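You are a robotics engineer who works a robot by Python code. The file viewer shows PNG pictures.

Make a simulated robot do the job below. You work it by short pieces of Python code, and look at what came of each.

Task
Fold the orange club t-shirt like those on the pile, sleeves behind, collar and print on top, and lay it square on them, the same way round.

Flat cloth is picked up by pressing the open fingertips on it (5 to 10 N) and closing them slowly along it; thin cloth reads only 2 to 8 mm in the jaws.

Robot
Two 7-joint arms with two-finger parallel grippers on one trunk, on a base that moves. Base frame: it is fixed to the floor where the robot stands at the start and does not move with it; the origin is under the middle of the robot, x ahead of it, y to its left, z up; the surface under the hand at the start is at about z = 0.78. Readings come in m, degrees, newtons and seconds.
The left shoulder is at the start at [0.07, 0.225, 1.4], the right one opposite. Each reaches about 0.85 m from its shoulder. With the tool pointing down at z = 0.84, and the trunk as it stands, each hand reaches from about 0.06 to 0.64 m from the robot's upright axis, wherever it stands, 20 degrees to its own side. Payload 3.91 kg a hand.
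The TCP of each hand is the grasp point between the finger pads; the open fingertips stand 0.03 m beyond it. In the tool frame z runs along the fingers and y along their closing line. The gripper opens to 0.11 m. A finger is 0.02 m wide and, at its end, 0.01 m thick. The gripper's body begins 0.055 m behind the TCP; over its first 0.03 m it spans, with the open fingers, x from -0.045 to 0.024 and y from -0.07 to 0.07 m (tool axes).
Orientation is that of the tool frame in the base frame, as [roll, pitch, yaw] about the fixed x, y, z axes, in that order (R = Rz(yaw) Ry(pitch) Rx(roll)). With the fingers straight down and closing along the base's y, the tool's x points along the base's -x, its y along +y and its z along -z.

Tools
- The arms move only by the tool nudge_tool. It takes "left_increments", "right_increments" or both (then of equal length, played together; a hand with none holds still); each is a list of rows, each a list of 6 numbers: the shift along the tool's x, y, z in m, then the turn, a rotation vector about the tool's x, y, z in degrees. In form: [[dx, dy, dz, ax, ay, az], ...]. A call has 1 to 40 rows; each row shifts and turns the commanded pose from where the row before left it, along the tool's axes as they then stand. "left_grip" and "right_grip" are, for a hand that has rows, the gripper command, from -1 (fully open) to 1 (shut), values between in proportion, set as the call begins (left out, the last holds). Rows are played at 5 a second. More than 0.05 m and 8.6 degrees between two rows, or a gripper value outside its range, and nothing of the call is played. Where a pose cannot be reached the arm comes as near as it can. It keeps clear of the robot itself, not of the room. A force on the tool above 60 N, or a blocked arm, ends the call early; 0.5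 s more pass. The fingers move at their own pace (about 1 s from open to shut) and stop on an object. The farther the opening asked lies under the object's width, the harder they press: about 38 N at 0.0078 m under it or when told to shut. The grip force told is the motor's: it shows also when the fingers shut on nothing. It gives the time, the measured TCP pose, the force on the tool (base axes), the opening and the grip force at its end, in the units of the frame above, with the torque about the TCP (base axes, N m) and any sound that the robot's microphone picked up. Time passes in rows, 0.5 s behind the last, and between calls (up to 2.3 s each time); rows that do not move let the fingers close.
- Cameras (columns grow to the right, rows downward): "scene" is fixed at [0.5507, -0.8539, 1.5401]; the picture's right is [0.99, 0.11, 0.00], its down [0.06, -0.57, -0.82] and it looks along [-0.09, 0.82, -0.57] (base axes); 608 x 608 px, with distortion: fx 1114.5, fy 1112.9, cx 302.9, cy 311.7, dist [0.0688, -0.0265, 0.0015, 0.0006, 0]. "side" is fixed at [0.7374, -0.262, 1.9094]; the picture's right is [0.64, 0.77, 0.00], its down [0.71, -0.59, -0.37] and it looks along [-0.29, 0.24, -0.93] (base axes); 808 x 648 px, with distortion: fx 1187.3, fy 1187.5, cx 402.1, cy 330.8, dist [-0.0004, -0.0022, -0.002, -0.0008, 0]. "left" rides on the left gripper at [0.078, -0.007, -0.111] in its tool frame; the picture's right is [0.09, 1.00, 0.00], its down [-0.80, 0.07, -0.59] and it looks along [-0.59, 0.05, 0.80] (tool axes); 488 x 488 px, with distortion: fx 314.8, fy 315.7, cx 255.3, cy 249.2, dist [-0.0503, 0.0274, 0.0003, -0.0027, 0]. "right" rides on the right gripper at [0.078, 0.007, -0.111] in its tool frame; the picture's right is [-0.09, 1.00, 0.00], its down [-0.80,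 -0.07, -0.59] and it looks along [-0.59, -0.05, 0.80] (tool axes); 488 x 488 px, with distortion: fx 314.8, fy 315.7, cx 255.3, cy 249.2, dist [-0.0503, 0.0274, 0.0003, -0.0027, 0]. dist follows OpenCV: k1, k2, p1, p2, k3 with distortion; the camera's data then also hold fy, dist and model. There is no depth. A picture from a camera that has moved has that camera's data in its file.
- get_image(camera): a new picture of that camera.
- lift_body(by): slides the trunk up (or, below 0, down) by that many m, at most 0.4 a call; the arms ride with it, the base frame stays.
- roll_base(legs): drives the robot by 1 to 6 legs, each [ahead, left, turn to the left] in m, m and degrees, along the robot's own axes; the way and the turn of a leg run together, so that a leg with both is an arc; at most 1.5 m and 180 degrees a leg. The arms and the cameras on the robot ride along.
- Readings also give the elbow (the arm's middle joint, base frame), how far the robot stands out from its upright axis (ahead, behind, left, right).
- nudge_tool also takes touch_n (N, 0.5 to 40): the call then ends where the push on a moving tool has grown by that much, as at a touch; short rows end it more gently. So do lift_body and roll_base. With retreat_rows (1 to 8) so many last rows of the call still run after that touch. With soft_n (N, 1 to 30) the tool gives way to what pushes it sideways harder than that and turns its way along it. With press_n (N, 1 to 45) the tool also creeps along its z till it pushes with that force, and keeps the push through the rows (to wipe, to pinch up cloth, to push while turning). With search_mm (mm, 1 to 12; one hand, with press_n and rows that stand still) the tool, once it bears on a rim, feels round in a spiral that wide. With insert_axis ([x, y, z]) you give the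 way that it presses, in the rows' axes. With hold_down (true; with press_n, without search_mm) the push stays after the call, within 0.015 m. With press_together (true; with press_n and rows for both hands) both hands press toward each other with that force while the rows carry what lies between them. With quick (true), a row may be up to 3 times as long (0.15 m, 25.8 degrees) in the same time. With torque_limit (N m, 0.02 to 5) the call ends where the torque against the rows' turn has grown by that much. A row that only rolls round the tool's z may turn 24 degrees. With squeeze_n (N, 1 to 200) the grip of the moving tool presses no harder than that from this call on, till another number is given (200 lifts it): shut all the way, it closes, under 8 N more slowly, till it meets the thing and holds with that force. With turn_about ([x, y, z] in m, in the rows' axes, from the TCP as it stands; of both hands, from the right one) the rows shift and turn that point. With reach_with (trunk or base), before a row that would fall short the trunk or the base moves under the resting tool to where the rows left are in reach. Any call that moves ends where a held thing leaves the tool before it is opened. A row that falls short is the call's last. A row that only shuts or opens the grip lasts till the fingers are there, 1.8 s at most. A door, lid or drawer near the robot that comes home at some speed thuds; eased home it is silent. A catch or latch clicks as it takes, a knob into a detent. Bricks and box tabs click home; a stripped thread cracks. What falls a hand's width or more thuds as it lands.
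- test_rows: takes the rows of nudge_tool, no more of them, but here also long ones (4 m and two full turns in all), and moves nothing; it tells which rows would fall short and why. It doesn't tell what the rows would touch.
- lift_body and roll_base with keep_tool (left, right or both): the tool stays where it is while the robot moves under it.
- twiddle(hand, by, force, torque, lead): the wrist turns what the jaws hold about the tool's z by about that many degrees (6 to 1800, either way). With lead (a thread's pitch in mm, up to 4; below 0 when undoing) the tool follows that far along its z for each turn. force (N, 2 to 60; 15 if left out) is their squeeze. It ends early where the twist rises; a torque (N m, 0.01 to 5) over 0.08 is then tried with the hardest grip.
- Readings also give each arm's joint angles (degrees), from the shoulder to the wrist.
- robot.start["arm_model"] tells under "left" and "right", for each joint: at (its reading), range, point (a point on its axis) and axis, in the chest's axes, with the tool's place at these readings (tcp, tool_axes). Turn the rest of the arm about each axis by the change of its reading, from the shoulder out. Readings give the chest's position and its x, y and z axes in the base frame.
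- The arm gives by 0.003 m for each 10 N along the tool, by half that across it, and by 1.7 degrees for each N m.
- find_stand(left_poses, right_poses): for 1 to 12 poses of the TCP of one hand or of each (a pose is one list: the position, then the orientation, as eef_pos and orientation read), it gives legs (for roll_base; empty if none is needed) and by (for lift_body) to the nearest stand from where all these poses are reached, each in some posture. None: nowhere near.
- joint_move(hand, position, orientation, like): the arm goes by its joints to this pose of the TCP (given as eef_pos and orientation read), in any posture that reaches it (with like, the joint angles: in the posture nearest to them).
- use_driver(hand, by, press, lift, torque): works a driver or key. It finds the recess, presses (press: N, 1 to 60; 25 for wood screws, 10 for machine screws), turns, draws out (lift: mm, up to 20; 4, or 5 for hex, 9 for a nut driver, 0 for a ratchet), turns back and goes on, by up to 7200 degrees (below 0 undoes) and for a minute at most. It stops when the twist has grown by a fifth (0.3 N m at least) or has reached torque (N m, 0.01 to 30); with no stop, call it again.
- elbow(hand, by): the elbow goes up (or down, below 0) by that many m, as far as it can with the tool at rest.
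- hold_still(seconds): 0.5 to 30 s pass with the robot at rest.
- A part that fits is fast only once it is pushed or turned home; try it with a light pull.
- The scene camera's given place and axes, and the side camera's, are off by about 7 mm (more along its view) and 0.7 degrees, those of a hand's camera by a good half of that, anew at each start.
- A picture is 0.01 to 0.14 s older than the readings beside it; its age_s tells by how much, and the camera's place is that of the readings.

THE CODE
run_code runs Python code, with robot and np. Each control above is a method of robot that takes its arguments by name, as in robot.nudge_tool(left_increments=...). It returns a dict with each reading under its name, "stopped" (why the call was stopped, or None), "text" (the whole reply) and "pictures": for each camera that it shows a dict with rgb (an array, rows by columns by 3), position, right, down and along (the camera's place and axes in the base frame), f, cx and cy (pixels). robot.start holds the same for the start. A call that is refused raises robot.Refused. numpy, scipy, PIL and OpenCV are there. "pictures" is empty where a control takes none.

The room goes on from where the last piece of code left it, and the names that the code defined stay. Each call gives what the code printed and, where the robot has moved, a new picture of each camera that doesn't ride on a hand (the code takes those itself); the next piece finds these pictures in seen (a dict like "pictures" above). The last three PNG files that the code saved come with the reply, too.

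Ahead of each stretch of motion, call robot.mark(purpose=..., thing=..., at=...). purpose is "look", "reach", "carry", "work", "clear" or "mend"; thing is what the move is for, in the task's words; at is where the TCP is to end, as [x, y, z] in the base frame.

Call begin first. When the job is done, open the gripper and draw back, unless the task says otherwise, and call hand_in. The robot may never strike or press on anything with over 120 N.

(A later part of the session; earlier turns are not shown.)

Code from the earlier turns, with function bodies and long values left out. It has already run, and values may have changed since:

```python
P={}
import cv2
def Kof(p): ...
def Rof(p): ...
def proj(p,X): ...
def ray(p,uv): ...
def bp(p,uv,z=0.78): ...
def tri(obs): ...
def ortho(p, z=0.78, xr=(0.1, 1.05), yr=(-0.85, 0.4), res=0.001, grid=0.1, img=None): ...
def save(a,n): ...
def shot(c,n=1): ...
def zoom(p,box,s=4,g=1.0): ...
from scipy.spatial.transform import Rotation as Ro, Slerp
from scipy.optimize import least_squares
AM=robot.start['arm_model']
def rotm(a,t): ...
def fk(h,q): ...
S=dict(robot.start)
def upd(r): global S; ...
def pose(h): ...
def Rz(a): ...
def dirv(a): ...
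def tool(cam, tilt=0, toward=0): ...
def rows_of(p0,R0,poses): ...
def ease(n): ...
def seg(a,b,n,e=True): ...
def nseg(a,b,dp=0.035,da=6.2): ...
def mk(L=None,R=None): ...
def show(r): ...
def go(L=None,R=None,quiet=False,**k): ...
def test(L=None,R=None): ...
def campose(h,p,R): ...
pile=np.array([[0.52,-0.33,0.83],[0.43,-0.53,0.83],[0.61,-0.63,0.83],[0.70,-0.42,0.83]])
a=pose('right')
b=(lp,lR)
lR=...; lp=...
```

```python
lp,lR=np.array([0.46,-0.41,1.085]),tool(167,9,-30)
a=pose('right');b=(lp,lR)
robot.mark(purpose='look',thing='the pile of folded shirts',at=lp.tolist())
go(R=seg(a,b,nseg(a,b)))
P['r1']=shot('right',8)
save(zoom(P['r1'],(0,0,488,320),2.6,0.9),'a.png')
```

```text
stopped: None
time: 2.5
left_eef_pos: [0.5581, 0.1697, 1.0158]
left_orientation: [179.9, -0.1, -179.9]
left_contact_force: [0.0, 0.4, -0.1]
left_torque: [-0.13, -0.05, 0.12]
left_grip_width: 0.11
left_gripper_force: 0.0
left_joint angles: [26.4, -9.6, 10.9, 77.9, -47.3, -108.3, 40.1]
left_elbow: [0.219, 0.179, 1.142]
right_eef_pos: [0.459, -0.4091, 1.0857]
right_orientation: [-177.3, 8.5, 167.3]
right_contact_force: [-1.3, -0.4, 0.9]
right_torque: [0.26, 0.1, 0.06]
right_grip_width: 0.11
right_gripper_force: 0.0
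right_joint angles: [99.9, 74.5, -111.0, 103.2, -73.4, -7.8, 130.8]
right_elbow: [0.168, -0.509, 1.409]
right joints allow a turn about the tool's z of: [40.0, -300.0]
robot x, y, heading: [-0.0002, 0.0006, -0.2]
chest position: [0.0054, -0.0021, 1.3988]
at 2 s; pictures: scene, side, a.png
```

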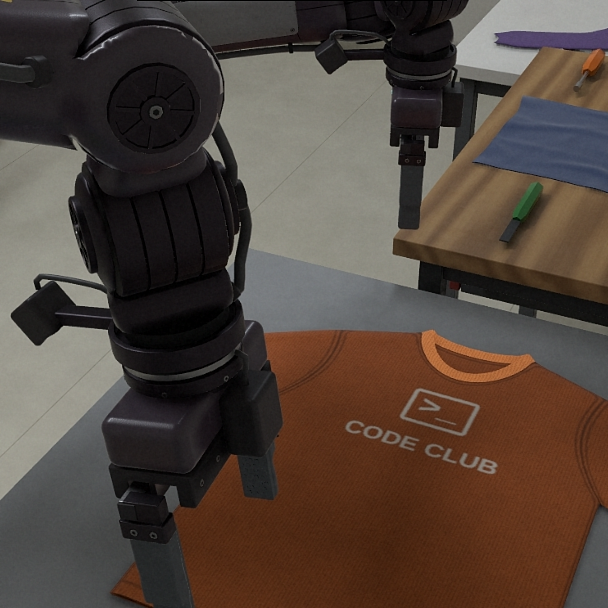

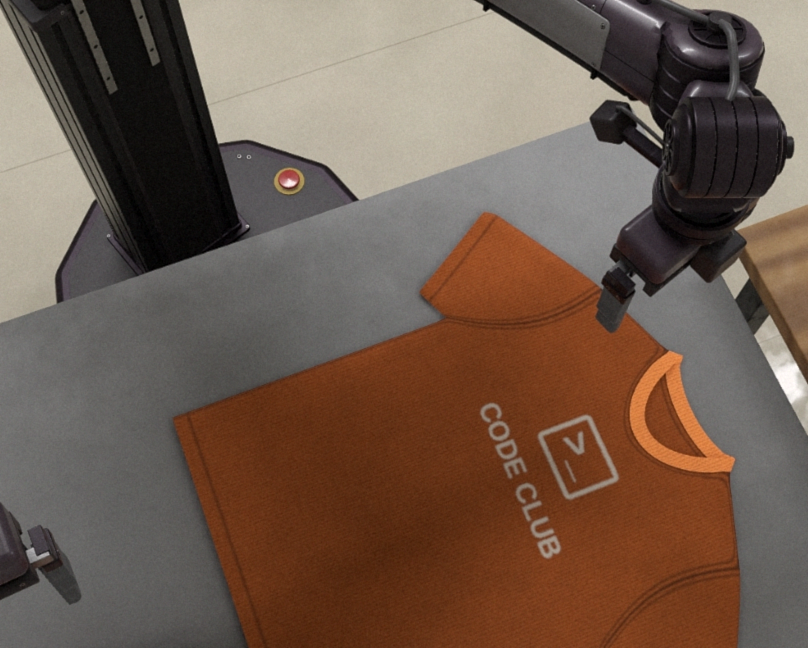

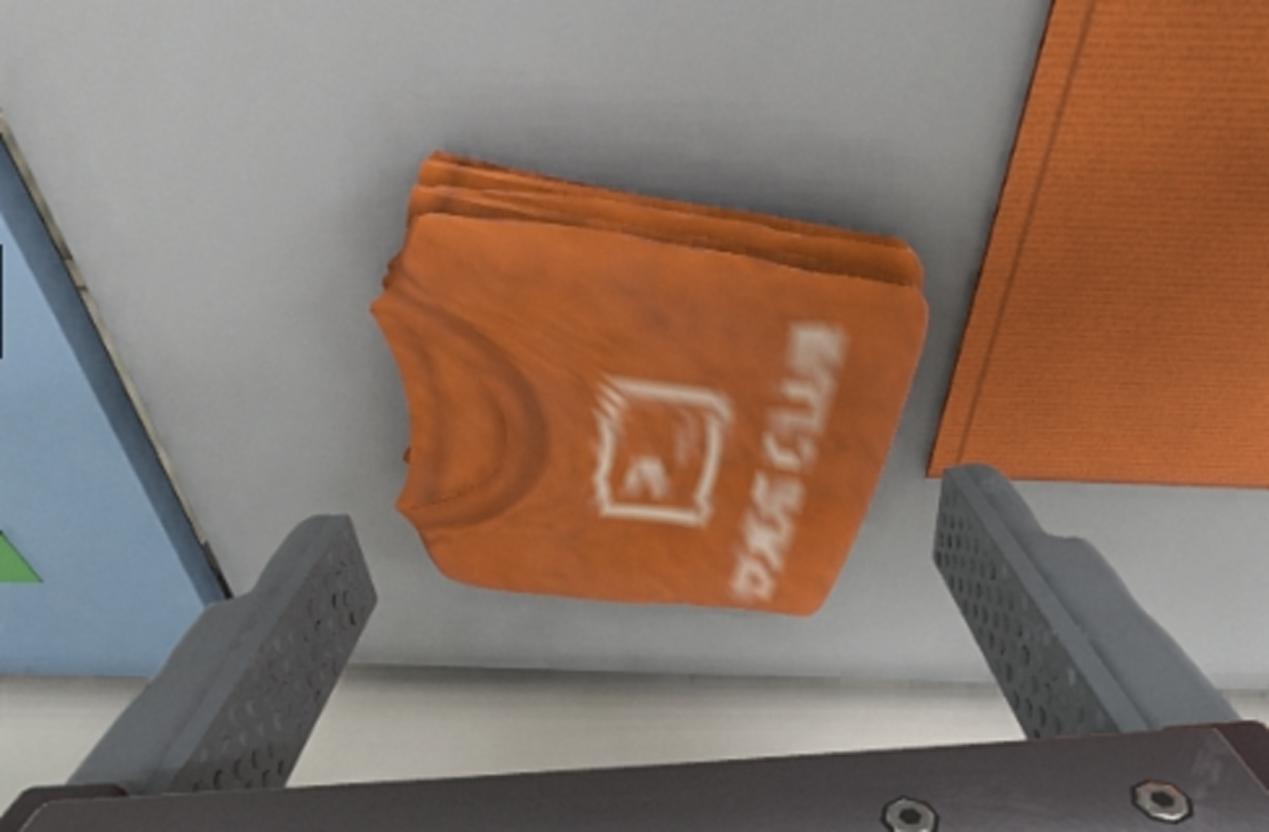

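```python
def uz(u,box,s): return ((u[0]+0.5)/s-0.5+box[0],(u[1]+0.5)/s-0.5+box[1])
A=lambda *u: uz(u,(0,140),5); B=lambda *u: uz(u,(0,0),2.6)
print('hem far',tri([(P['right'],A(1018,740)),(P['r1'],B(927,476))]))
print('B corner',tri([(P['right'],A(778,537)),(P['r1'],B(846,329))]))
print('near shoulder top',tri([(P['right'],A(15,248)),(P['r1'],B(420,215))]))
print('near shoulder bottom',tri([(P['right'],A(120,118)),(P['r1'],B(438,152))]))
print('near fold top',tri([(P['right'],A(885,497)),(P['r1'],B(905,286))]))
print('collar low',tri([(P['right'],A(262,600)),(P['r1'],B(548,430))]))
TH=-18.0
U=dirv(TH);V=dirv(TH+90)
def uv(X): X=np.asarray(X); return np.stack([X@U,X@V],-1)
def W(u,v,z): return U*u+V*v+np.array([0,0,z])
def orthoT(p,z=0.778,ur=(0.15,1.0),vr=(-0.6,0.55),res=0.001,grid=0.05,g=1.0):
    us=np.arange(ur[1],ur[0],-res); vs=np.arange(vr[1],vr[0],-res)
    VV,UU=np.meshgrid(vs,us)
    X=UU[...,None]*U+VV[...,None]*V+np.array([0,0,z])
    u=proj(p,X).astype(np.float32)
    o=np.ascontiguousarray(cv2.remap(p['rgb'],u[...,0],u[...,1],cv2.INTER_CUBIC))
    if g!=1: o=(255*(o/255.)**g).astype(np.uint8)
    if grid:
        ov=o.copy()
        xs=np.arange(np.ceil(ur[0]/grid)*grid,ur[1],grid);ys=np.arange(np.ceil(vr[0]/grid)*grid,vr[1],grid)
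        for x in xs: r=int(round((ur[1]-x)/res)); cv2.line(ov,(0,r),(o.shape[1],r),(0,255,255),1)
        for y in ys: c=int(round((vr[1]-y)/res)); cv2.line(ov,(c,0),(c,o.shape[0]),(0,255,255),1)
        o=cv2.addWeighted(o,0.75,ov,0.25,0)
        for x in xs: r=int(round((ur[1]-x)/res)); cv2.putText(o,f'{x:.2f}',(2,r-2),0,0.4,(255,255,0),1)
        for y in ys: c=int(round((vr[1]-y)/res)); cv2.putText(o,f'{y:.2f}',(c+2,12),0,0.4,(255,255,0),1)
    return o
P['side1']=shot('side',6)
save(orthoT(P['r1'],0.778),'a.png')
save(orthoT(P['r1'],0.82,(0.5,0.9),(-0.5,-0.05),0.0005),'b.png')
save(orthoT(P['side1'],0.778,(0.15,0.9),(-0.2,0.55),0.0007,g=0.8),'c.png')
```

```text
hem far (array([ 0.65543062, -0.32674259,  0.78919265]), [array([-0. , -0.1]), array([0. , 0.1])])
B corner (array([ 0.53289912, -0.35902557,  0.84134882]), [array([0.2, 0.3]), array([-0.2, -0.4])])
near shoulder top (array([ 0.43749624, -0.51078272,  0.84138751]), [array([0.2, 0.2]), array([-0.2, -0.2])])
near shoulder bottom (array([ 0.42649095, -0.51003154,  0.79195923]), [array([0.5, 0.6]), array([-0.6, -0.7])])
near fold top (array([ 0.52598584, -0.33137345,  0.83490789]), [array([-0.3, -0.6]), array([0.4, 0.7])])
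collar low (array([ 0.53929337, -0.50027655,  0.84344736]), [array([0.2, 0.3]), array([-0.2, -0.3])])
at 2 s; pictures: a.png, b.png, c.png
```

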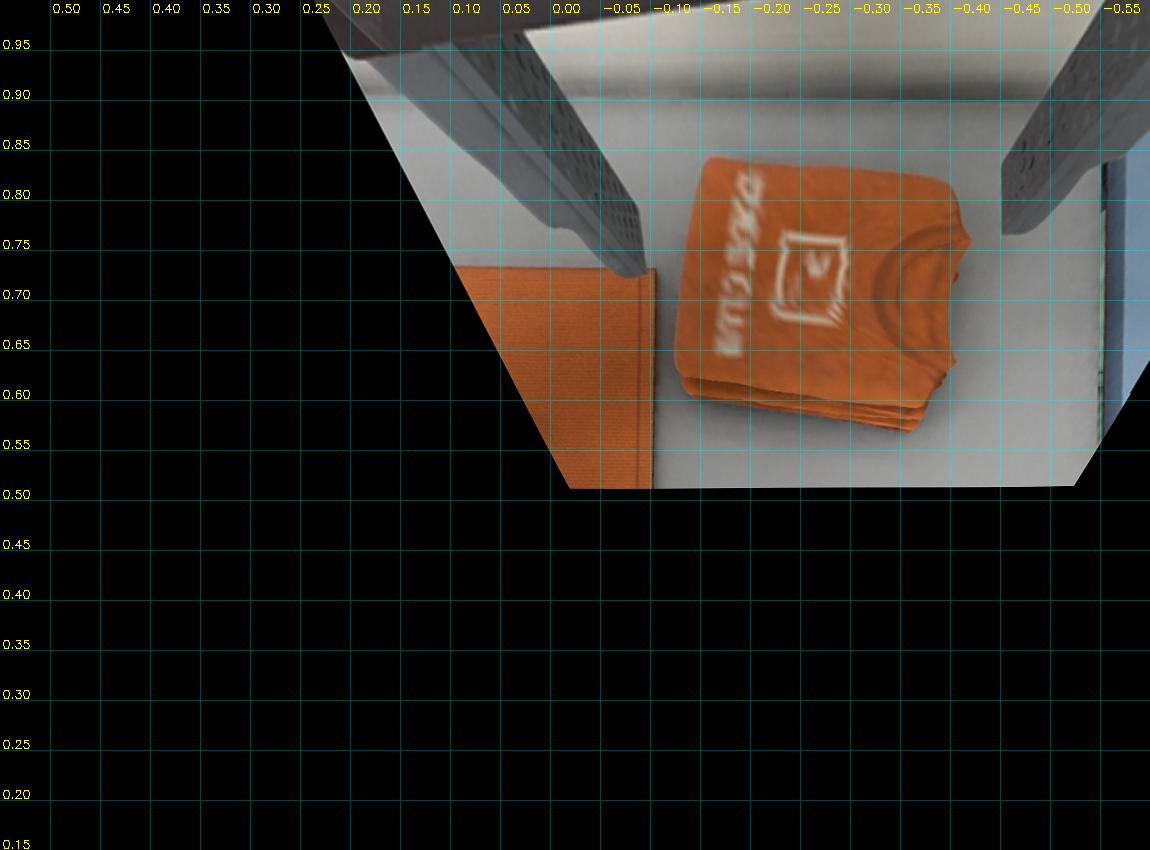

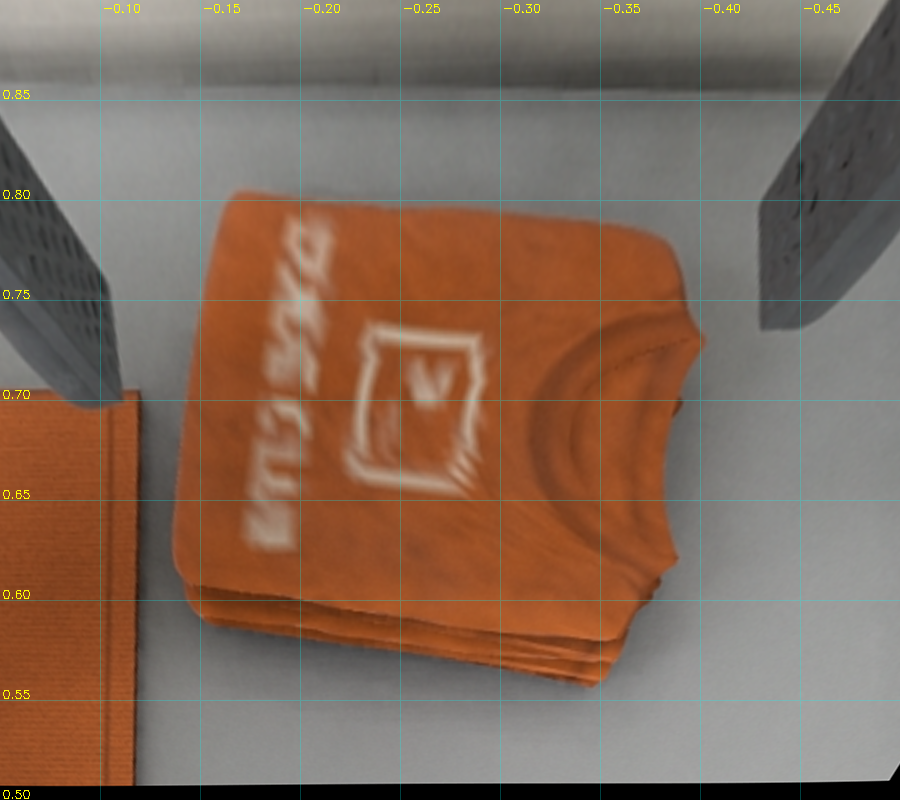

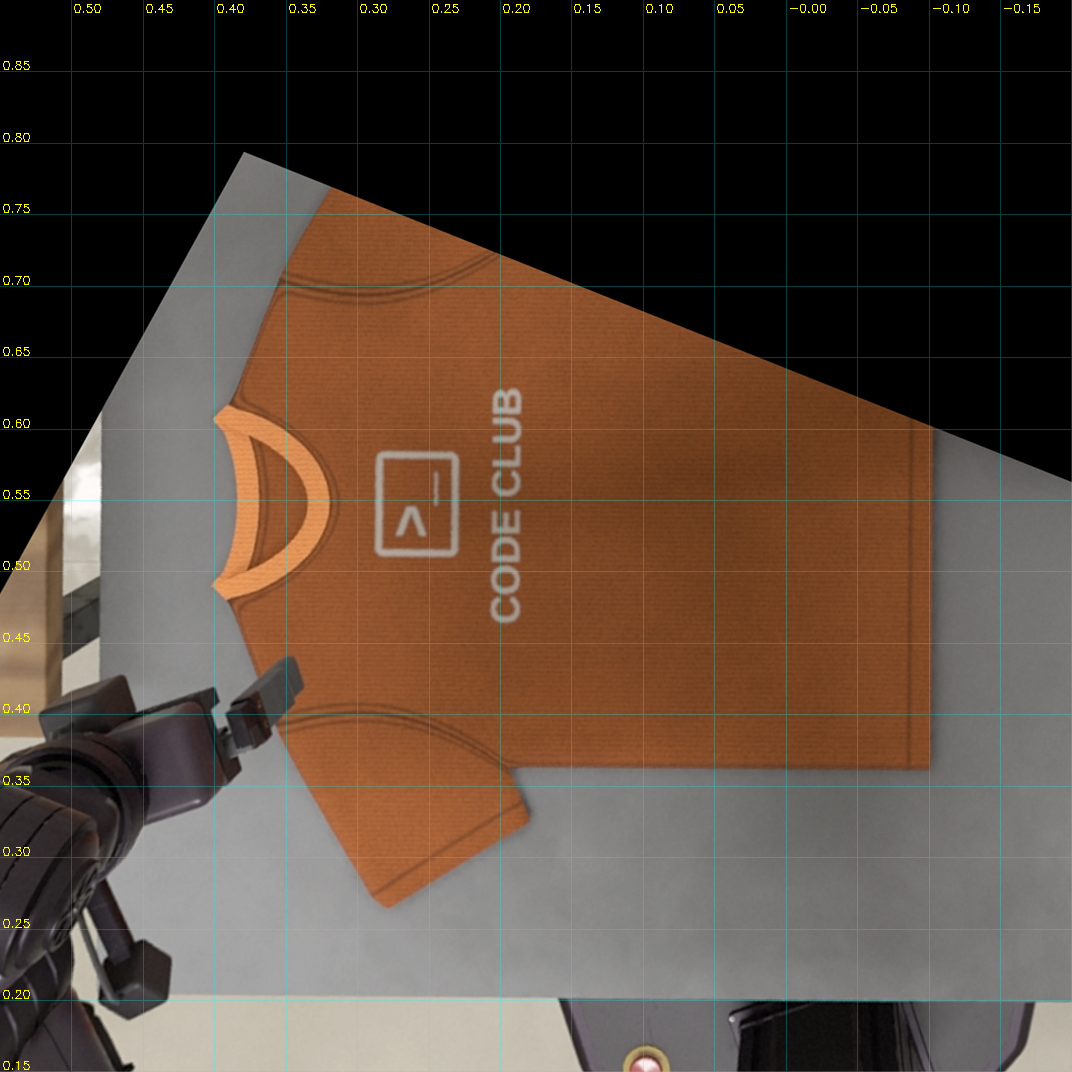

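```python
ZT=0.780
def tip(u,v,h,R): return (W(u,v,ZT+h)-R[:,2]*0.03,R)
def chain(a,keys,dp=0.045,da=8):
    out=[]
    for b in keys:
        out+=seg(a,b,nseg(a,b,dp,da),e=False);a=b
    return out
vL,vR=0.35,-0.078
def keys1(v,cam):
    return [tip(0.448,v,0.05,tool(cam)),tip(0.448,v,0.0,tool(cam)),tip(0.34,v,0.42,tool(cam)),tip(0.58,v,0.2,tool(cam,10,TH)),tip(0.37,v,0.01,tool(cam,35,TH))]
kL,kR=keys1(vL,TH+90),keys1(vR,TH+270)
def both(kL,kR,aL=None,aR=None,dp=0.045,da=8,n=None):
    aL=aL or pose('left');aR=aR or pose('right');L=[];R=[]
    for bL,bR in zip(kL,kR):
        m=n or max(nseg(aL,bL,dp,da),nseg(aR,bR,dp,da))
        L+=seg(aL,bL,m,False);R+=seg(aR,bR,m,False);aL,aR=bL,bR
    return L,R
L,R=both(kL,kR,n=4)
r=test(L,R);print({k:v for k,v in r.items() if k not in('pictures','text')})
for z in (0.2,0.25,0.3,0.35): print(z,bp(P['side1'],[(237,224),(146,271),(247,228),(107,238)],z).round(3).tolist())
```

```text
left hand would fall short: row 1, 2, 3, 4, 5, 6, 7, 8, 9, 10, 11, 12, 13, 14, 15, 16, 17, 18, 19, 20 (row 1: the arm would meet the robot's body; short by 0.039 m and 26.0 degrees; another posture of the arm reaches the last pose; with reach_with the robot looks for a place from which the rows are in reach)
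{'stopped': None, 'left hand would fall short': "row 1, 2, 3, 4, 5, 6, 7, 8, 9, 10, 11, 12, 13, 14, 15, 16, 17, 18, 19, 20 (row 1: the arm would meet the robot's body; short by 0.039 m and 26.0 degrees; another posture of the arm reaches the last pose; with reach_with the robot looks for a place from which the rows are in reach)"}
0.2 [[-0.103, 0.091, 0.2], [-0.128, -0.07, 0.2], [-0.087, 0.099, 0.2], [-0.216, -0.084, 0.2]]
0.25 [[-0.079, 0.081, 0.25], [-0.103, -0.075, 0.25], [-0.063, 0.088, 0.25], [-0.188, -0.089, 0.25]]
0.3 [[-0.054, 0.07, 0.3], [-0.078, -0.081, 0.3], [-0.039, 0.078, 0.3], [-0.16, -0.095, 0.3]]
0.35 [[-0.029, 0.06, 0.35], [-0.052, -0.087, 0.35], [-0.015, 0.067, 0.35], [-0.132, -0.1, 0.35]]
at 2 s; pictures: scene, side
```

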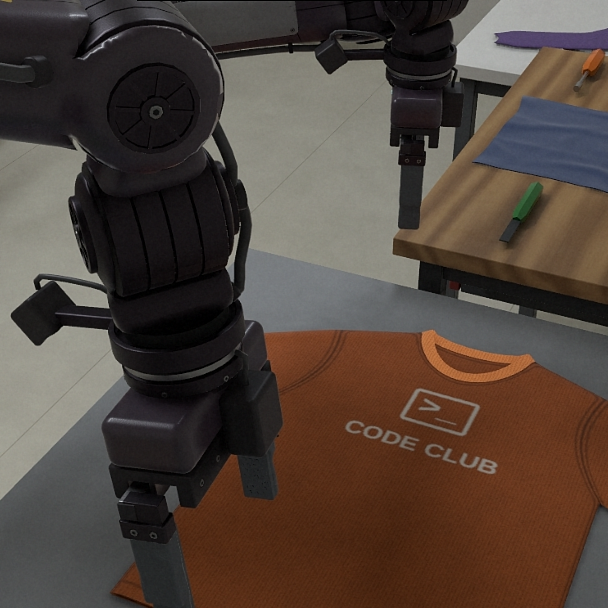

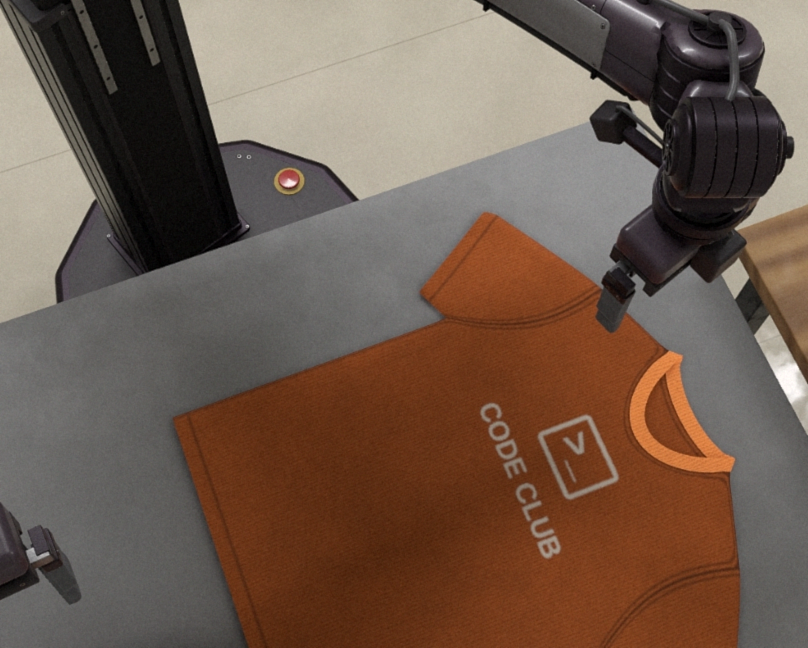

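```python
def T(L=None,R=None):
    r=robot.test_rows(**mk(L,R)); print('   ',r['text'][:420]); return r
a=pose('left')
for d in (-10,-30,-60,-108,10,30,72):
    print('yaw in place',d);T(L=seg(a,(a[0],Rz(d)@a[1]),4,False))
b=tip(0.448,vL,0.05,a[1])
print('down only');T(L=seg(a,b,4,False))
for d in (-30,-60,-108,72):
    print('down then yaw',d);T(L=seg(a,b,4,False)+seg(b,(b[0],Rz(d)@b[1]),8,False))
print('down with yaw');T(L=seg(a,kL[0],20,False))
```

```text
yaw in place -10
    every row is in reach
yaw in place -30
    left hand would fall short: row 1, 2, 3, 4 (row 1: the arm would meet the robot's body; short by 0.0 m and 7.0 degrees; another posture of the arm reaches the last pose; with reach_with the robot looks for a place from which the rows are in reach)
yaw in place -60
    left hand would fall short: row 1, 2, 3, 4 (row 1: the arm would meet the robot's body; short by 0.0 m and 15.0 degrees; another posture of the arm reaches the last pose; with reach_with the robot looks for a place from which the rows are in reach)
yaw in place -108
    left hand would fall short: row 1, 2, 3, 4 (row 1: the arm would meet the robot's body; short by 0.0 m and 26.0 degrees; another posture of the arm reaches the last pose; with reach_with the robot looks for a place from which the rows are in reach)
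yaw in place 10
    every row is in reach
yaw in place 30
    every row is in reach
yaw in place 72
    every row is in reach
down only
    every row is in reach
down then yaw -30
    every row is in reach
down then yaw -60
    every row is in reach
down then yaw -108
    every row is in reach
down then yaw 72
    every row is in reach
down with yaw
    left hand would fall short: row 1, 2, 3, 4, 5, 6, 7, 8, 9, 10, 11, 12, 13, 14, 15, 16, 17, 18, 19, 20 (row 1: the arm would meet the robot's body; short by 0.007 m and 5.0 degrees; another posture of the arm reaches the last pose; with reach_with the robot looks for a place from which the rows are in reach)
at 2 s; pictures: scene, side
```

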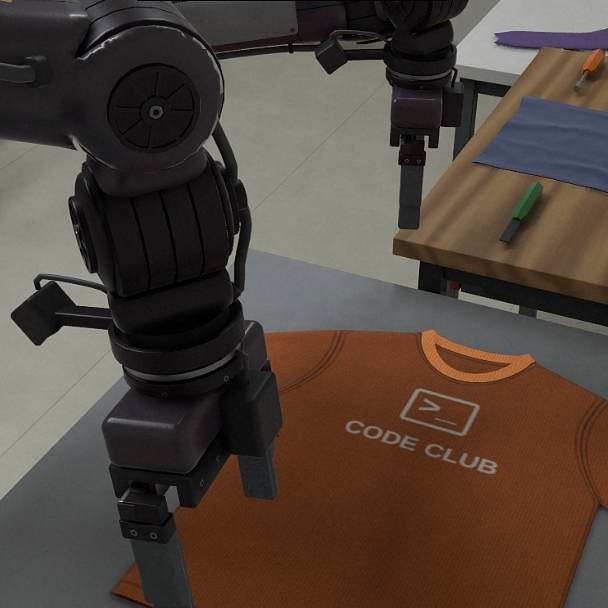

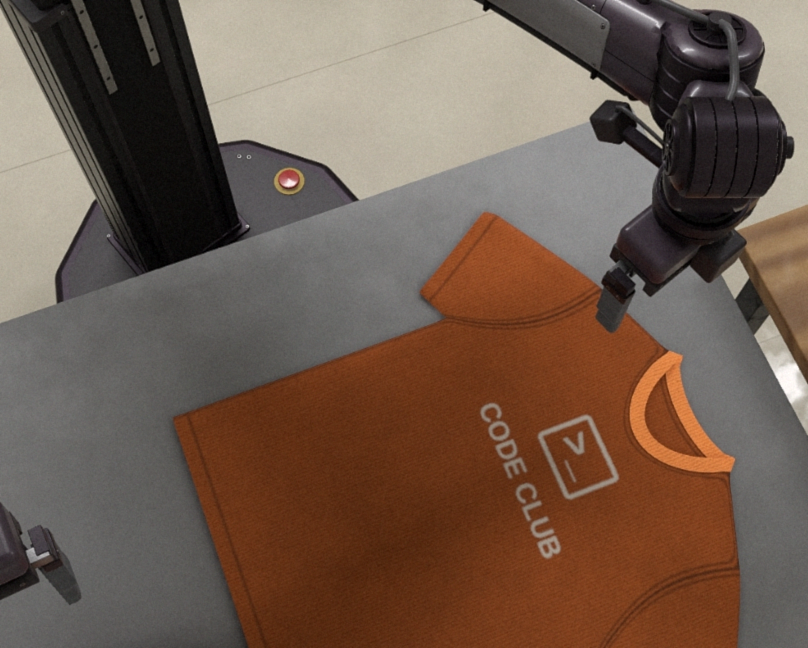

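```python
def seg2(a,b,n,r0=0.0):
    ts=ease(n);rv=Ro.from_matrix(a[1].T@b[1]).as_rotvec();out=[]
    for t in ts:
        tr=max(0,(t-r0)/(1-r0))
        out.append((a[0]+(b[0]-a[0])*t,a[1]@Ro.from_rotvec(rv*tr).as_matrix()))
    return out
for r0 in (0.1,0.2,0.3):
    L0=seg2(pose('left'),kL[0],20,r0);R0=seg2(pose('right'),kR[0],20,0)
    L,R=both(kL[1:],kR[1:],kL[0],kR[0],n=5)
    print(r0);T(L0+L,R0+R)
```

```text
0.1
    left hand would fall short: row 6, 7, 8, 9, 10, 11, 12, 13, 14, 15, 16, 17, 18, 19, 20, 21, 22, 23, 24 (row 6: the arm would meet the robot's body; short by 0.008 m and 6.0 degrees; another posture of the arm reaches the last pose; with reach_with the robot looks for a place from which the rows are in reach)
0.2
    every row is in reach
0.3
    every row is in reach
at 2 s; pictures: scene, side
```

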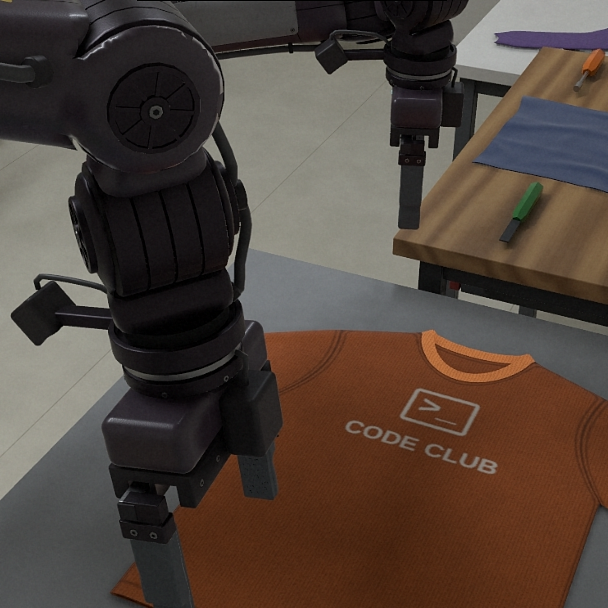

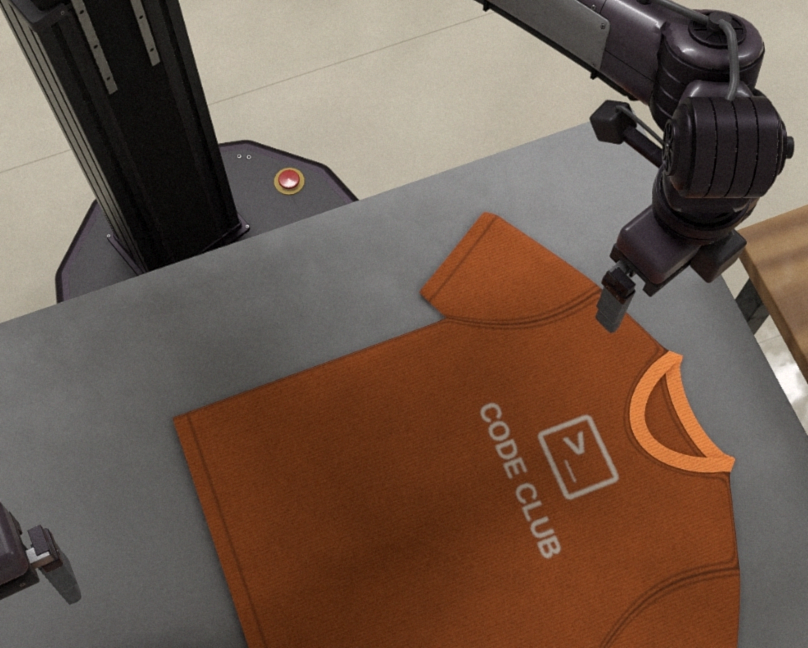

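```python
def gw(w): return float(1-2*w/0.11)
bL,bR=tip(0.448,vL,0.04,tool(TH+90)),tip(0.448,vR,0.04,tool(TH+270))
L0=seg2(pose('left'),bL,22,0.25);R0=seg2(pose('right'),bR,22,0)
r=T(L0,R0)
assert 'every row' in r['text']
robot.mark(purpose='reach',thing='orange club t-shirt, at shoulder and hem on the near fold line',at=bL[0].tolist())
go(L0,R0,left_grip=gw(0.05),right_grip=gw(0.05))
P['l2']=shot('left',4);P['r2']=shot('right',4)
save(np.hstack([zoom(P['l2'],(0,0,488,340),1.6),zoom(P['r2'],(0,0,488,340),1.6)]),'a.png')
save(np.hstack([orthoT(P['l2'],0.782,(0.25,0.65),(0.15,0.5),0.0005),orthoT(P['r2'],0.782,(0.25,0.65),(-0.2,0.15),0.0005)]),'b.png')
```

```text
every row is in reach
stopped: None
time: 8.0
left_eef_pos: [0.5336, 0.1949, 0.8503]
left_orientation: [180.0, -0.1, 72.3]
left_contact_force: [-0.3, 1.5, -0.7]
left_torque: [-0.21, 0.0, 0.27]
left_grip_width: 0.0498
left_gripper_force: 0.1
left_joint angles: [33.0, 15.7, -28.2, 50.0, -62.4, -59.2, -31.6]
left_elbow: [0.243, 0.297, 1.165]
right_eef_pos: [0.4028, -0.2123, 0.8503]
right_orientation: [-179.7, -0.1, -108.2]
right_contact_force: [-0.9, -1.2, 2.0]
right_torque: [0.17, 0.17, -0.15]
right_grip_width: 0.0503
right_gripper_force: 0.1
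right_joint angles: [72.5, 37.8, -123.7, 89.4, -45.1, -13.8, 68.6]
right_elbow: [0.302, -0.396, 1.315]
left joints allow a turn about the tool's z of: [210.0, -250.0]
right joints allow a turn about the tool's z of: [120.0, -250.0]
robot x, y, heading: [-0.0002, 0.0006, -0.2]
chest position: [0.006, -0.0004, 1.3997]
at 8 s; pictures: scene, side, a.png, b.png
```

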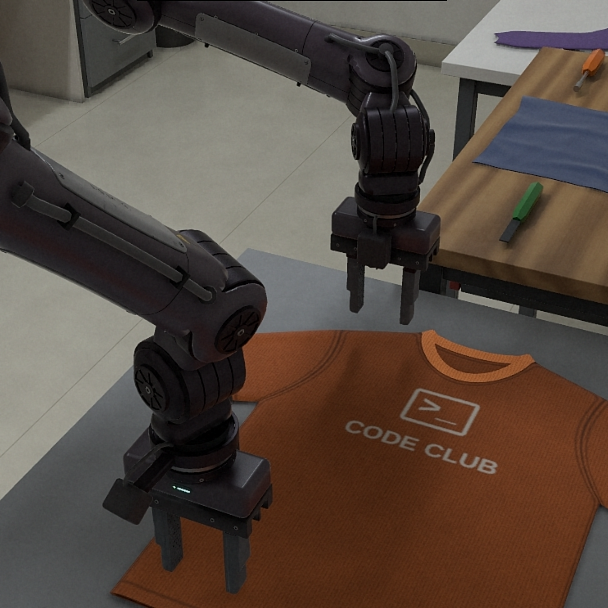

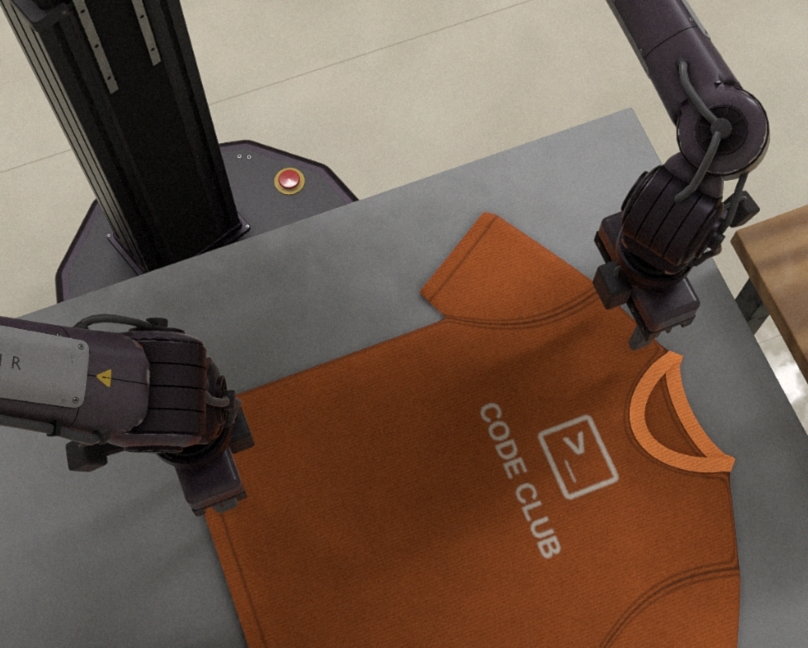

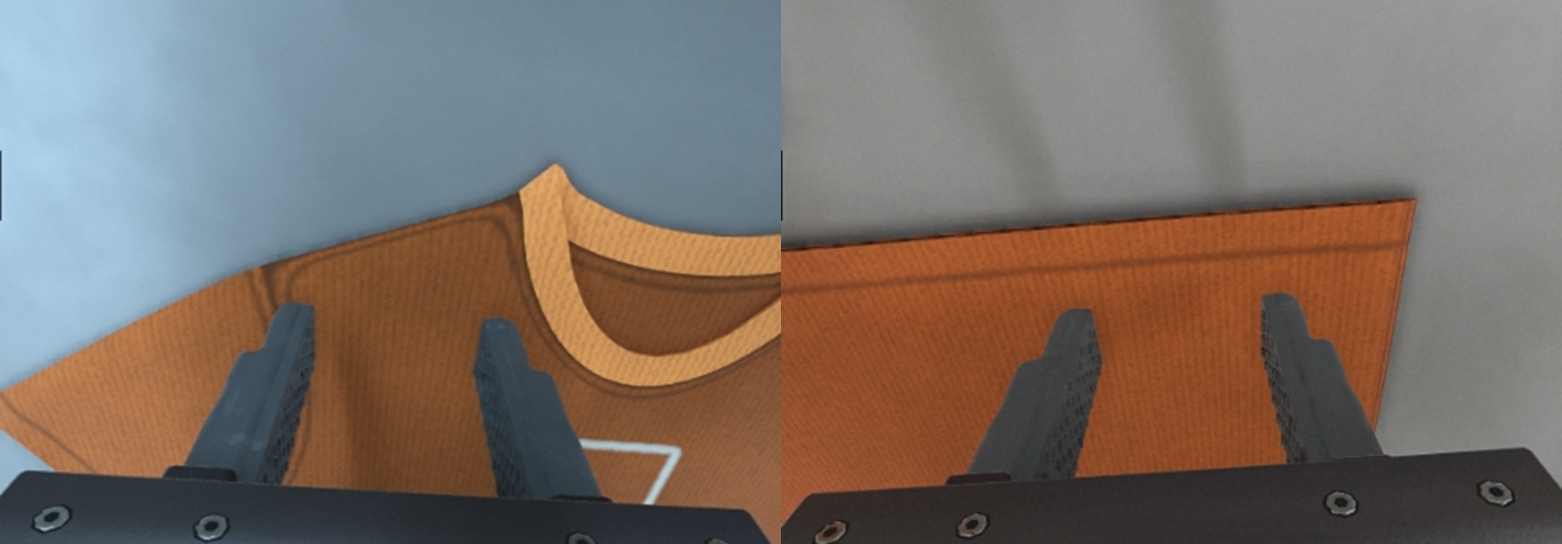

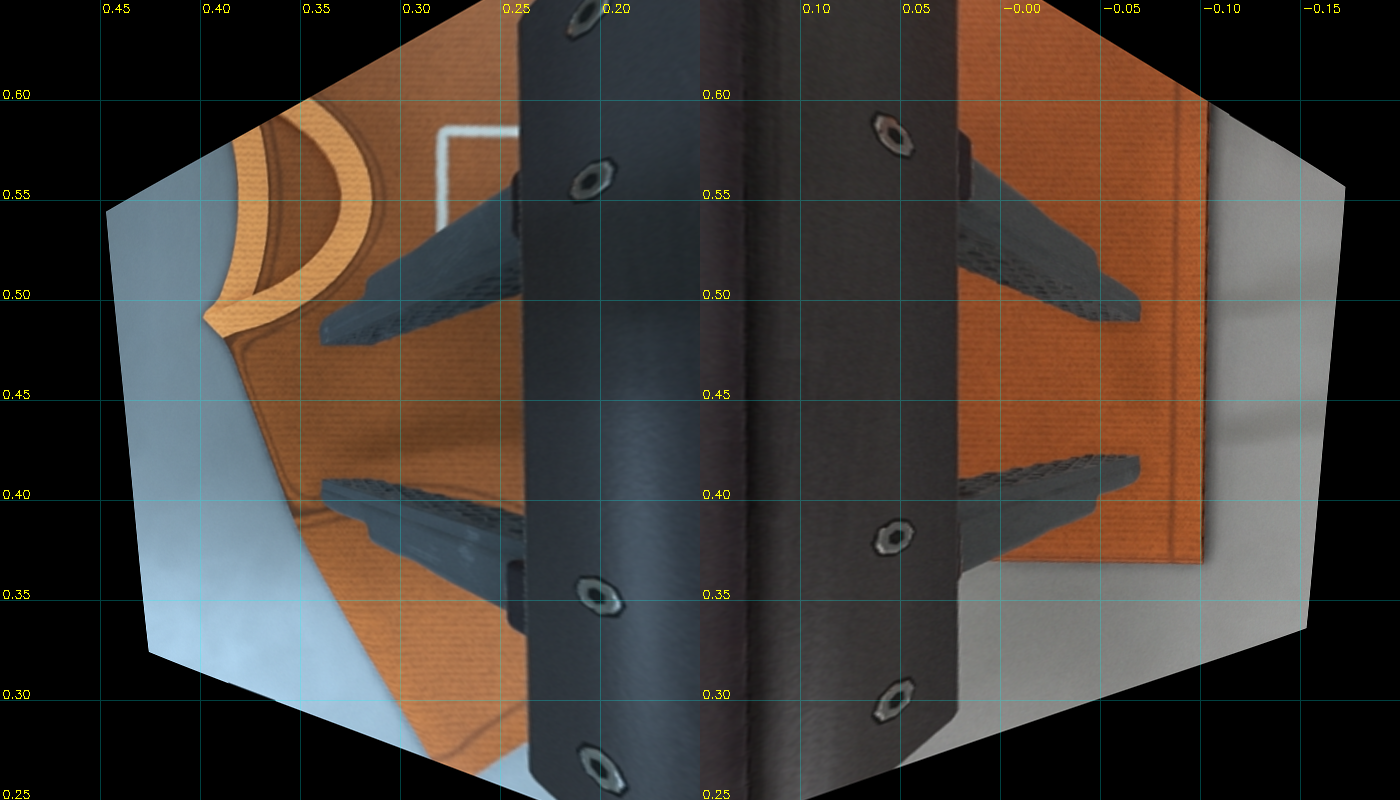

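```python
P['side2']=shot('side',4);P['scene2']=shot('scene',4)
POSE={'left':(np.array(robot.start['left_eef_pos']),Ro.from_euler('xyz',robot.start['left_orientation'],degrees=True).as_matrix()),
      'right':(np.array(robot.start['right_eef_pos']),Ro.from_euler('xyz',robot.start['right_orientation'],degrees=True).as_matrix()),
      'l2':pose('left'),'r2':pose('right')}
def gridzoom(p,box,s,g=0.7,step=10):
    a=np.ascontiguousarray(zoom(p,box,s,g));ov=a.copy()
    for x in range(-(-box[0]//step)*step,box[2],step):
        c=int((x-box[0]+0.5)*s);cv2.line(ov,(c,0),(c,a.shape[0]),(0,255,255),1)
    for y in range(-(-box[1]//step)*step,box[3],step):
        c=int((y-box[1]+0.5)*s);cv2.line(ov,(0,c),(a.shape[1],c),(0,255,255),1)
    a=cv2.addWeighted(a,0.8,ov,0.2,0)
    for x in range(-(-box[0]//step)*step,box[2],step): cv2.putText(a,str(x),(int((x-box[0]+0.5)*s)+2,12),0,0.4,(255,255,0),1)
    for y in range(-(-box[1]//step)*step,box[3],step): cv2.putText(a,str(y),(2,int((y-box[1]+0.5)*s)-2),0,0.4,(255,255,0),1)
    return a
def tipcorners(ps,w):
    p,R=ps;return np.array([p+R@np.array([x,s*w/2,0.03]) for s in(-1,1) for x in (0.01,-0.01)])
for k,ps,w in [('l2',POSE['l2'],.0498),('r2',POSE['r2'],.0503),('left',POSE['left'],.11),('right',POSE['right'],.11)]:
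    print(k,proj(P[k],tipcorners(ps,w)).round(1).tolist())
for k,ps,w in [('scene2',POSE['l2'],.05),('scene2',POSE['r2'],.05),('side2',POSE['l2'],.05),('side',POSE['left'],.11),('side',POSE['right'],.11),('scene',POSE['left'],.11),('scene',POSE['right'],.11)]:
    print(k,proj(P[k],tipcorners(ps,w)).round(1).tolist())
save(np.vstack([gridzoom(P['l2'],(165,175,335,245),8),gridzoom(P['r2'],(165,175,335,245),8)]),'a.png')
save(np.hstack([gridzoom(P['scene2'],(340,280,430,340),8),gridzoom(P['scene2'],(160,540,250,600),8)]),'b.png')
```

```text
l2 [[206.7, 187.9], [206.8, 222.8], [307.4, 196.1], [300.6, 229.9]]
r2 [[203.9, 192.2], [210.9, 226.4], [306.0, 184.0], [305.8, 219.1]]
left [[141.8, 182.0], [146.5, 217.6], [363.7, 199.7], [353.1, 232.8]]
right [[142.4, 197.7], [153.4, 231.1], [364.2, 179.8], [360.0, 215.4]]
scene2 [[370.2, 298.8], [363.9, 307.8], [411.3, 308.8], [405.4, 318.0]]
scene2 [[232.0, 587.8], [243.0, 571.0], [179.5, 569.2], [191.1, 553.0]]
side2 [[623.1, 295.6], [605.1, 302.5], [645.3, 338.7], [627.1, 345.8]]
side [[602.3, 314.3], [618.7, 331.2], [694.8, 239.1], [711.3, 255.2]]
side [[91.9, 432.6], [106.6, 451.7], [206.3, 347.9], [221.3, 366.0]]
scene [[405.8, 217.9], [426.0, 218.9], [409.0, 166.8], [427.7, 167.8]]
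scene [[143.8, 432.1], [171.9, 434.1], [175.3, 339.8], [200.6, 341.4]]
at 8 s; pictures: a.png, b.png
```

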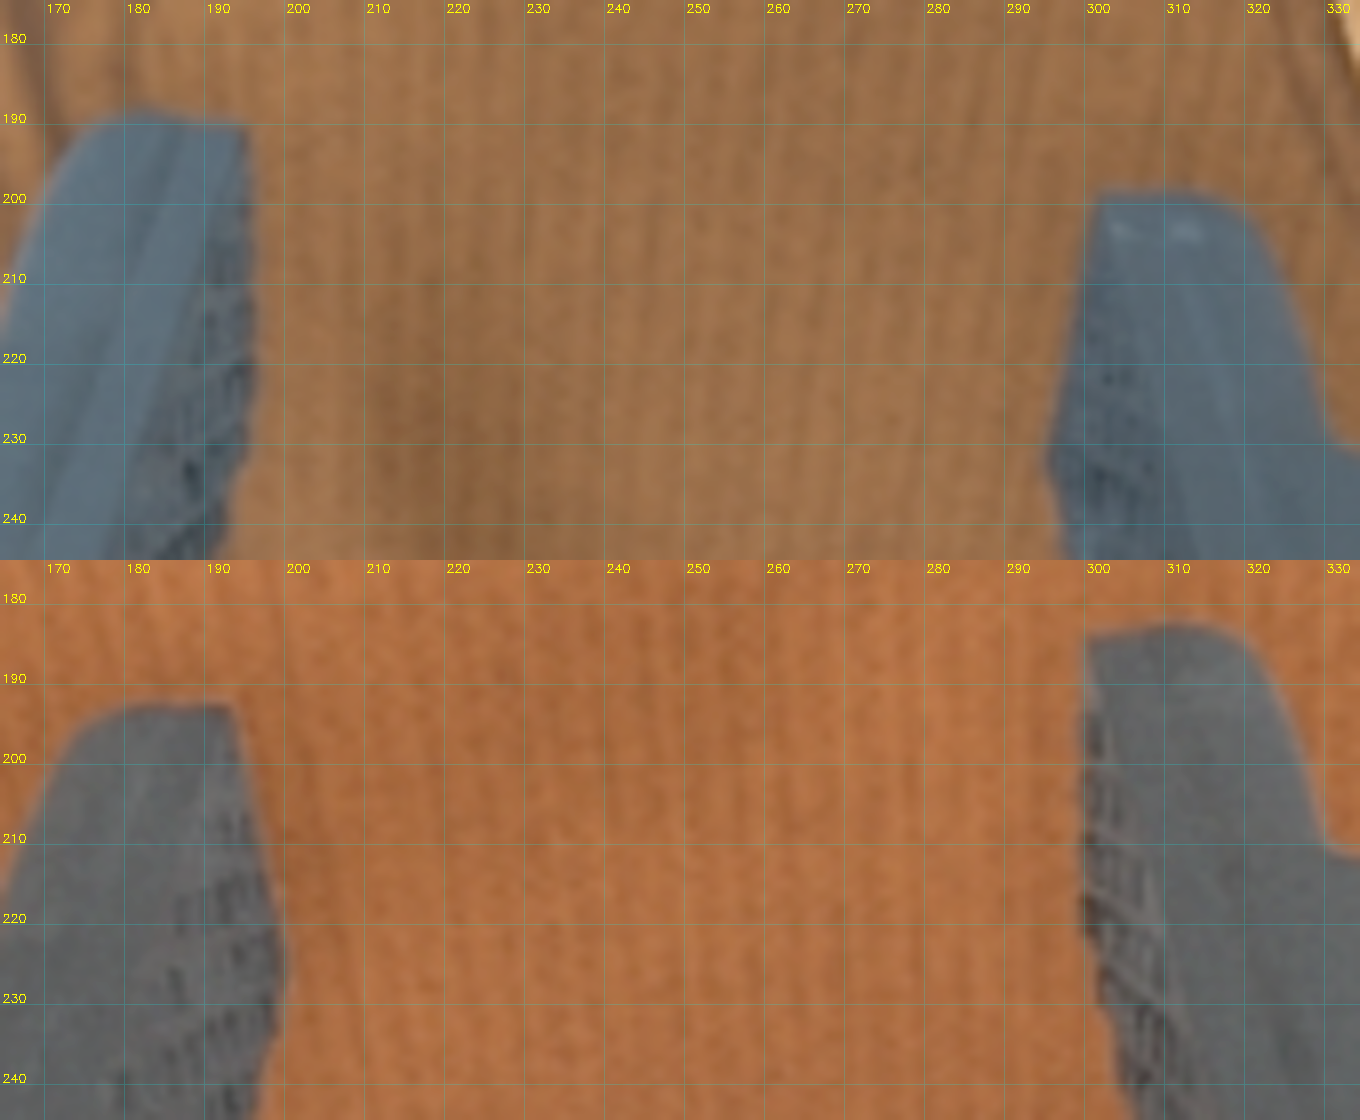

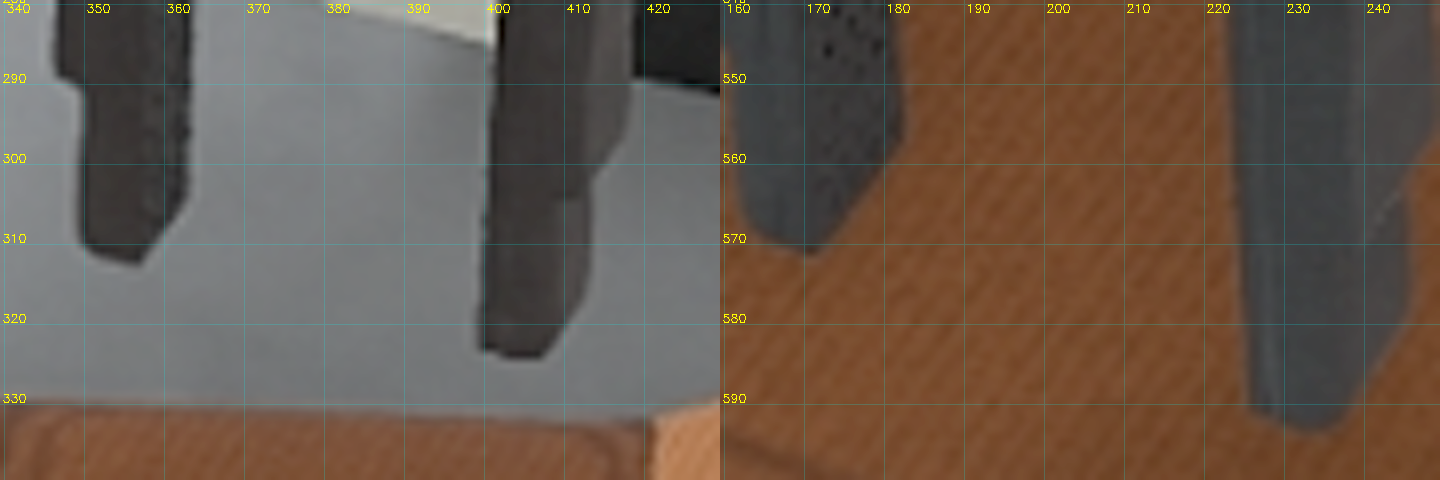

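```python
def feat(p,c,half,res=0.0005):
    o=orthoT(p,0.782,(c[0]-half,c[0]+half),(c[1]-half,c[1]+half),res,grid=0).astype(np.float32)
    a=(o[...,0]-o[...,2])/(o.sum(-1)+30); b=np.log(o.sum(-1)+30)
    out=[]
    for ch,wt in((a,3.),(b,1.)):
        ch=cv2.GaussianBlur(ch,(0,0),2.5)
        out.append(wt*np.hypot(cv2.Sobel(ch,cv2.CV_32F,1,0),cv2.Sobel(ch,cv2.CV_32F,0,1)))
    return out[0]+out[1]
FE={'hemN':((0.362,-0.10),['scene','right','r2']),'neckN':((0.487,0.395),['scene','left','l2']),'neckF':((0.61,0.395),['scene','left']),
 'logo1':((0.514,0.285),['scene','left']),'logo2':((0.581,0.285),['scene','left','l2']),'logo3':((0.581,0.232),['scene','left']),'logo4':((0.514,0.232),['scene','left','right']),
 'C':((0.472,0.196),['scene','left','right']),'B':((0.62,0.196),['scene','left']),'slv1':((0.266,0.28),['scene']),'slv2':((0.326,0.182),['scene']),'pit':((0.362,0.19),['scene']),
 'shN':((0.392,0.355),['scene','l2']),'shF':((0.705,0.353),['scene','left']),'col':((0.548,0.325),['scene','left','l2'])}
OBS=[]
for n,(c,vs) in FE.items():
    ref='side2' if n=='shN' else 'side'
    t=feat(P[ref],c,0.016);OBS.append((n,ref,proj(P[ref],W(*c,0.782))))
    s=n
    for v in vs:
        im=feat(P[v],c,0.034);m=cv2.matchTemplate(im,t,cv2.TM_CCOEFF_NORMED);_,sc,_,loc=cv2.minMaxLoc(m)
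        du=-(loc[1]-36)*0.0005;dv=-(loc[0]-36)*0.0005
        s+=f' | {v} {du:.4f} {dv:.4f} {sc:.2f}'
        if sc>0.7: OBS.append((n,v,proj(P[v],W(c[0]+du,c[1]+dv,0.782))))
    print(s)
OBS+=[('hemF','right',np.array(A(1018,740))),('hemF','r1',np.array(B(927,476)))]
KN=[('l2',tipcorners(POSE['l2'],.0498),[(195.5,189.5),(196,225),(301.5,198),(295,232)]),
    ('r2',tipcorners(POSE['r2'],.0503),[(193.5,192.5),(200.5,227),(300,183.7),(299.3,219.5)]),
    ('scene2',tipcorners(POSE['l2'],.0498)[[0,1,3]],[(363,304),(357,312.7),(399,323.2)]),
    ('scene2',tipcorners(POSE['r2'],.0503)[[0,2,3]],[(225.5,590.5),(171,571.5),(182.7,556.5)])]
CAMOF={'side':'side','side2':'side','scene':'scene','scene2':'scene','left':'left','l2':'left','right':'right','r1':'right','r2':'right'}
def corr(p,x):
    R=Rof(p);q=dict(p);q['position']=np.array(p['position'])+R.T@x[:3]
    R2=Ro.from_rotvec(x[3:]).as_matrix()@R;q['right'],q['down'],q['along']=R2;return q
names=list(FE)+['hemF'];cams=['side','scene','left','right']
X0=np.array([W(*FE[n][0],0.782) for n in FE]+[W(0.733,-0.105,0.782)])
def res(x):
    C={c:x[6*i:6*i+6] for i,c in enumerate(cams)};z=x[24];X=x[25:].reshape(-1,3);r=[]
    Q={k:corr(P[k],C[c]) for k,c in CAMOF.items()}
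    for n,v,px in OBS: r+=list((proj(Q[v],X[names.index(n)])-px)/1.0)
    for v,Xs,px in KN: r+=list((proj(Q[v],Xs)-np.array(px)).ravel()/1.2)
    for c in cams:
        k=1 if c in('side','scene') else 0.6
        r+=list(C[c][:3]/(0.006*k))+list(C[c][3:]/np.radians(0.5*k))
    r+=list((X[:,2]-z)/0.0015)
    return np.array(r)
sol=least_squares(res,np.r_[np.zeros(24),0.782,X0.ravel()],loss='soft_l1',x_scale=0.001)
CAL={c:sol.x[6*i:6*i+6] for i,c in enumerate(cams)}
print('rms',np.sqrt(np.mean(res(sol.x)**2)),'z',sol.x[24])
for c in cams: print(c,(CAL[c][:3]*1000).round(1),np.degrees(CAL[c][3:]).round(2))
for n,X in zip(names,sol.x[25:].reshape(-1,3)): print(n,uv(X).round(4),X[2].round(4))
```

```text
hemN | scene -0.0015 -0.0040 0.48 | right 0.0015 -0.0035 0.78 | r2 0.0055 -0.0010 0.76
neckN | scene 0.0005 -0.0165 0.97 | left 0.0060 -0.0050 0.98 | l2 0.0000 -0.0015 0.97
neckF | scene -0.0025 -0.0160 0.97 | left 0.0070 -0.0055 0.96
logo1 | scene -0.0010 -0.0120 0.99 | left 0.0070 -0.0065 1.00
logo2 | scene -0.0020 -0.0120 0.99 | left 0.0080 -0.0065 0.99 | l2 0.0020 -0.0045 1.00
logo3 | scene -0.0025 -0.0110 0.98 | left 0.0080 -0.0075 0.98
logo4 | scene -0.0010 -0.0110 0.98 | left 0.0070 -0.0070 0.99 | right 0.0045 -0.0030 0.99
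C | scene -0.0010 -0.0100 0.98 | left 0.0065 -0.0075 0.99 | right 0.0040 -0.0025 0.98
B | scene -0.0030 -0.0100 0.92 | left 0.0085 -0.0080 0.83
slv1 | scene 0.0035 -0.0130 0.98
slv2 | scene 0.0015 -0.0100 0.93
pit | scene 0.0010 -0.0115 0.94
shN | scene 0.0180 -0.0075 0.20 | l2 0.0180 0.0080 0.20
shF | scene -0.0180 -0.0100 0.28 | left 0.0095 -0.0070 0.97
col | scene -0.0015 -0.0125 0.97 | left 0.0075 -0.0060 0.97 | l2 0.0020 -0.0040 0.98
rms 0.37397868421512714 z 0.7818195584041641
side [0.3 0.7 4.5] [ 0.14 -0.03 -0.1 ]
scene [ 3.8  2.9 -4.9] [-0.37 -0.16  0.09]
left [ 3.8 -0.8  4.7] [-0.29 -0.15 -0.11]
right [ 3.8 -1.   5. ] [ 0.06 -0.1   0.07]
hemN [ 0.3652 -0.0994] 0.7814
neckN [0.4906 0.3934] 0.781
neckF [0.6129 0.393 ] 0.7813
logo1 [0.5176 0.2835] 0.782
logo2 [0.5841 0.2835] 0.7819
logo3 [0.5841 0.2305] 0.7822
logo4 [0.5177 0.2307] 0.7819
C [0.4757 0.1949] 0.7822
B [0.6228 0.1947] 0.7822
slv1 [0.2711 0.2788] 0.7817
slv2 [0.3305 0.1813] 0.7819
pit [0.366 0.189] 0.7814
shN [0.3963 0.3533] 0.7818
shF [0.7077 0.3506] 0.7819
col [0.5515 0.3232] 0.7823
hemF [ 0.7293 -0.1028] 0.7818
at 8 s; pictures: none, as the robot has not moved
```

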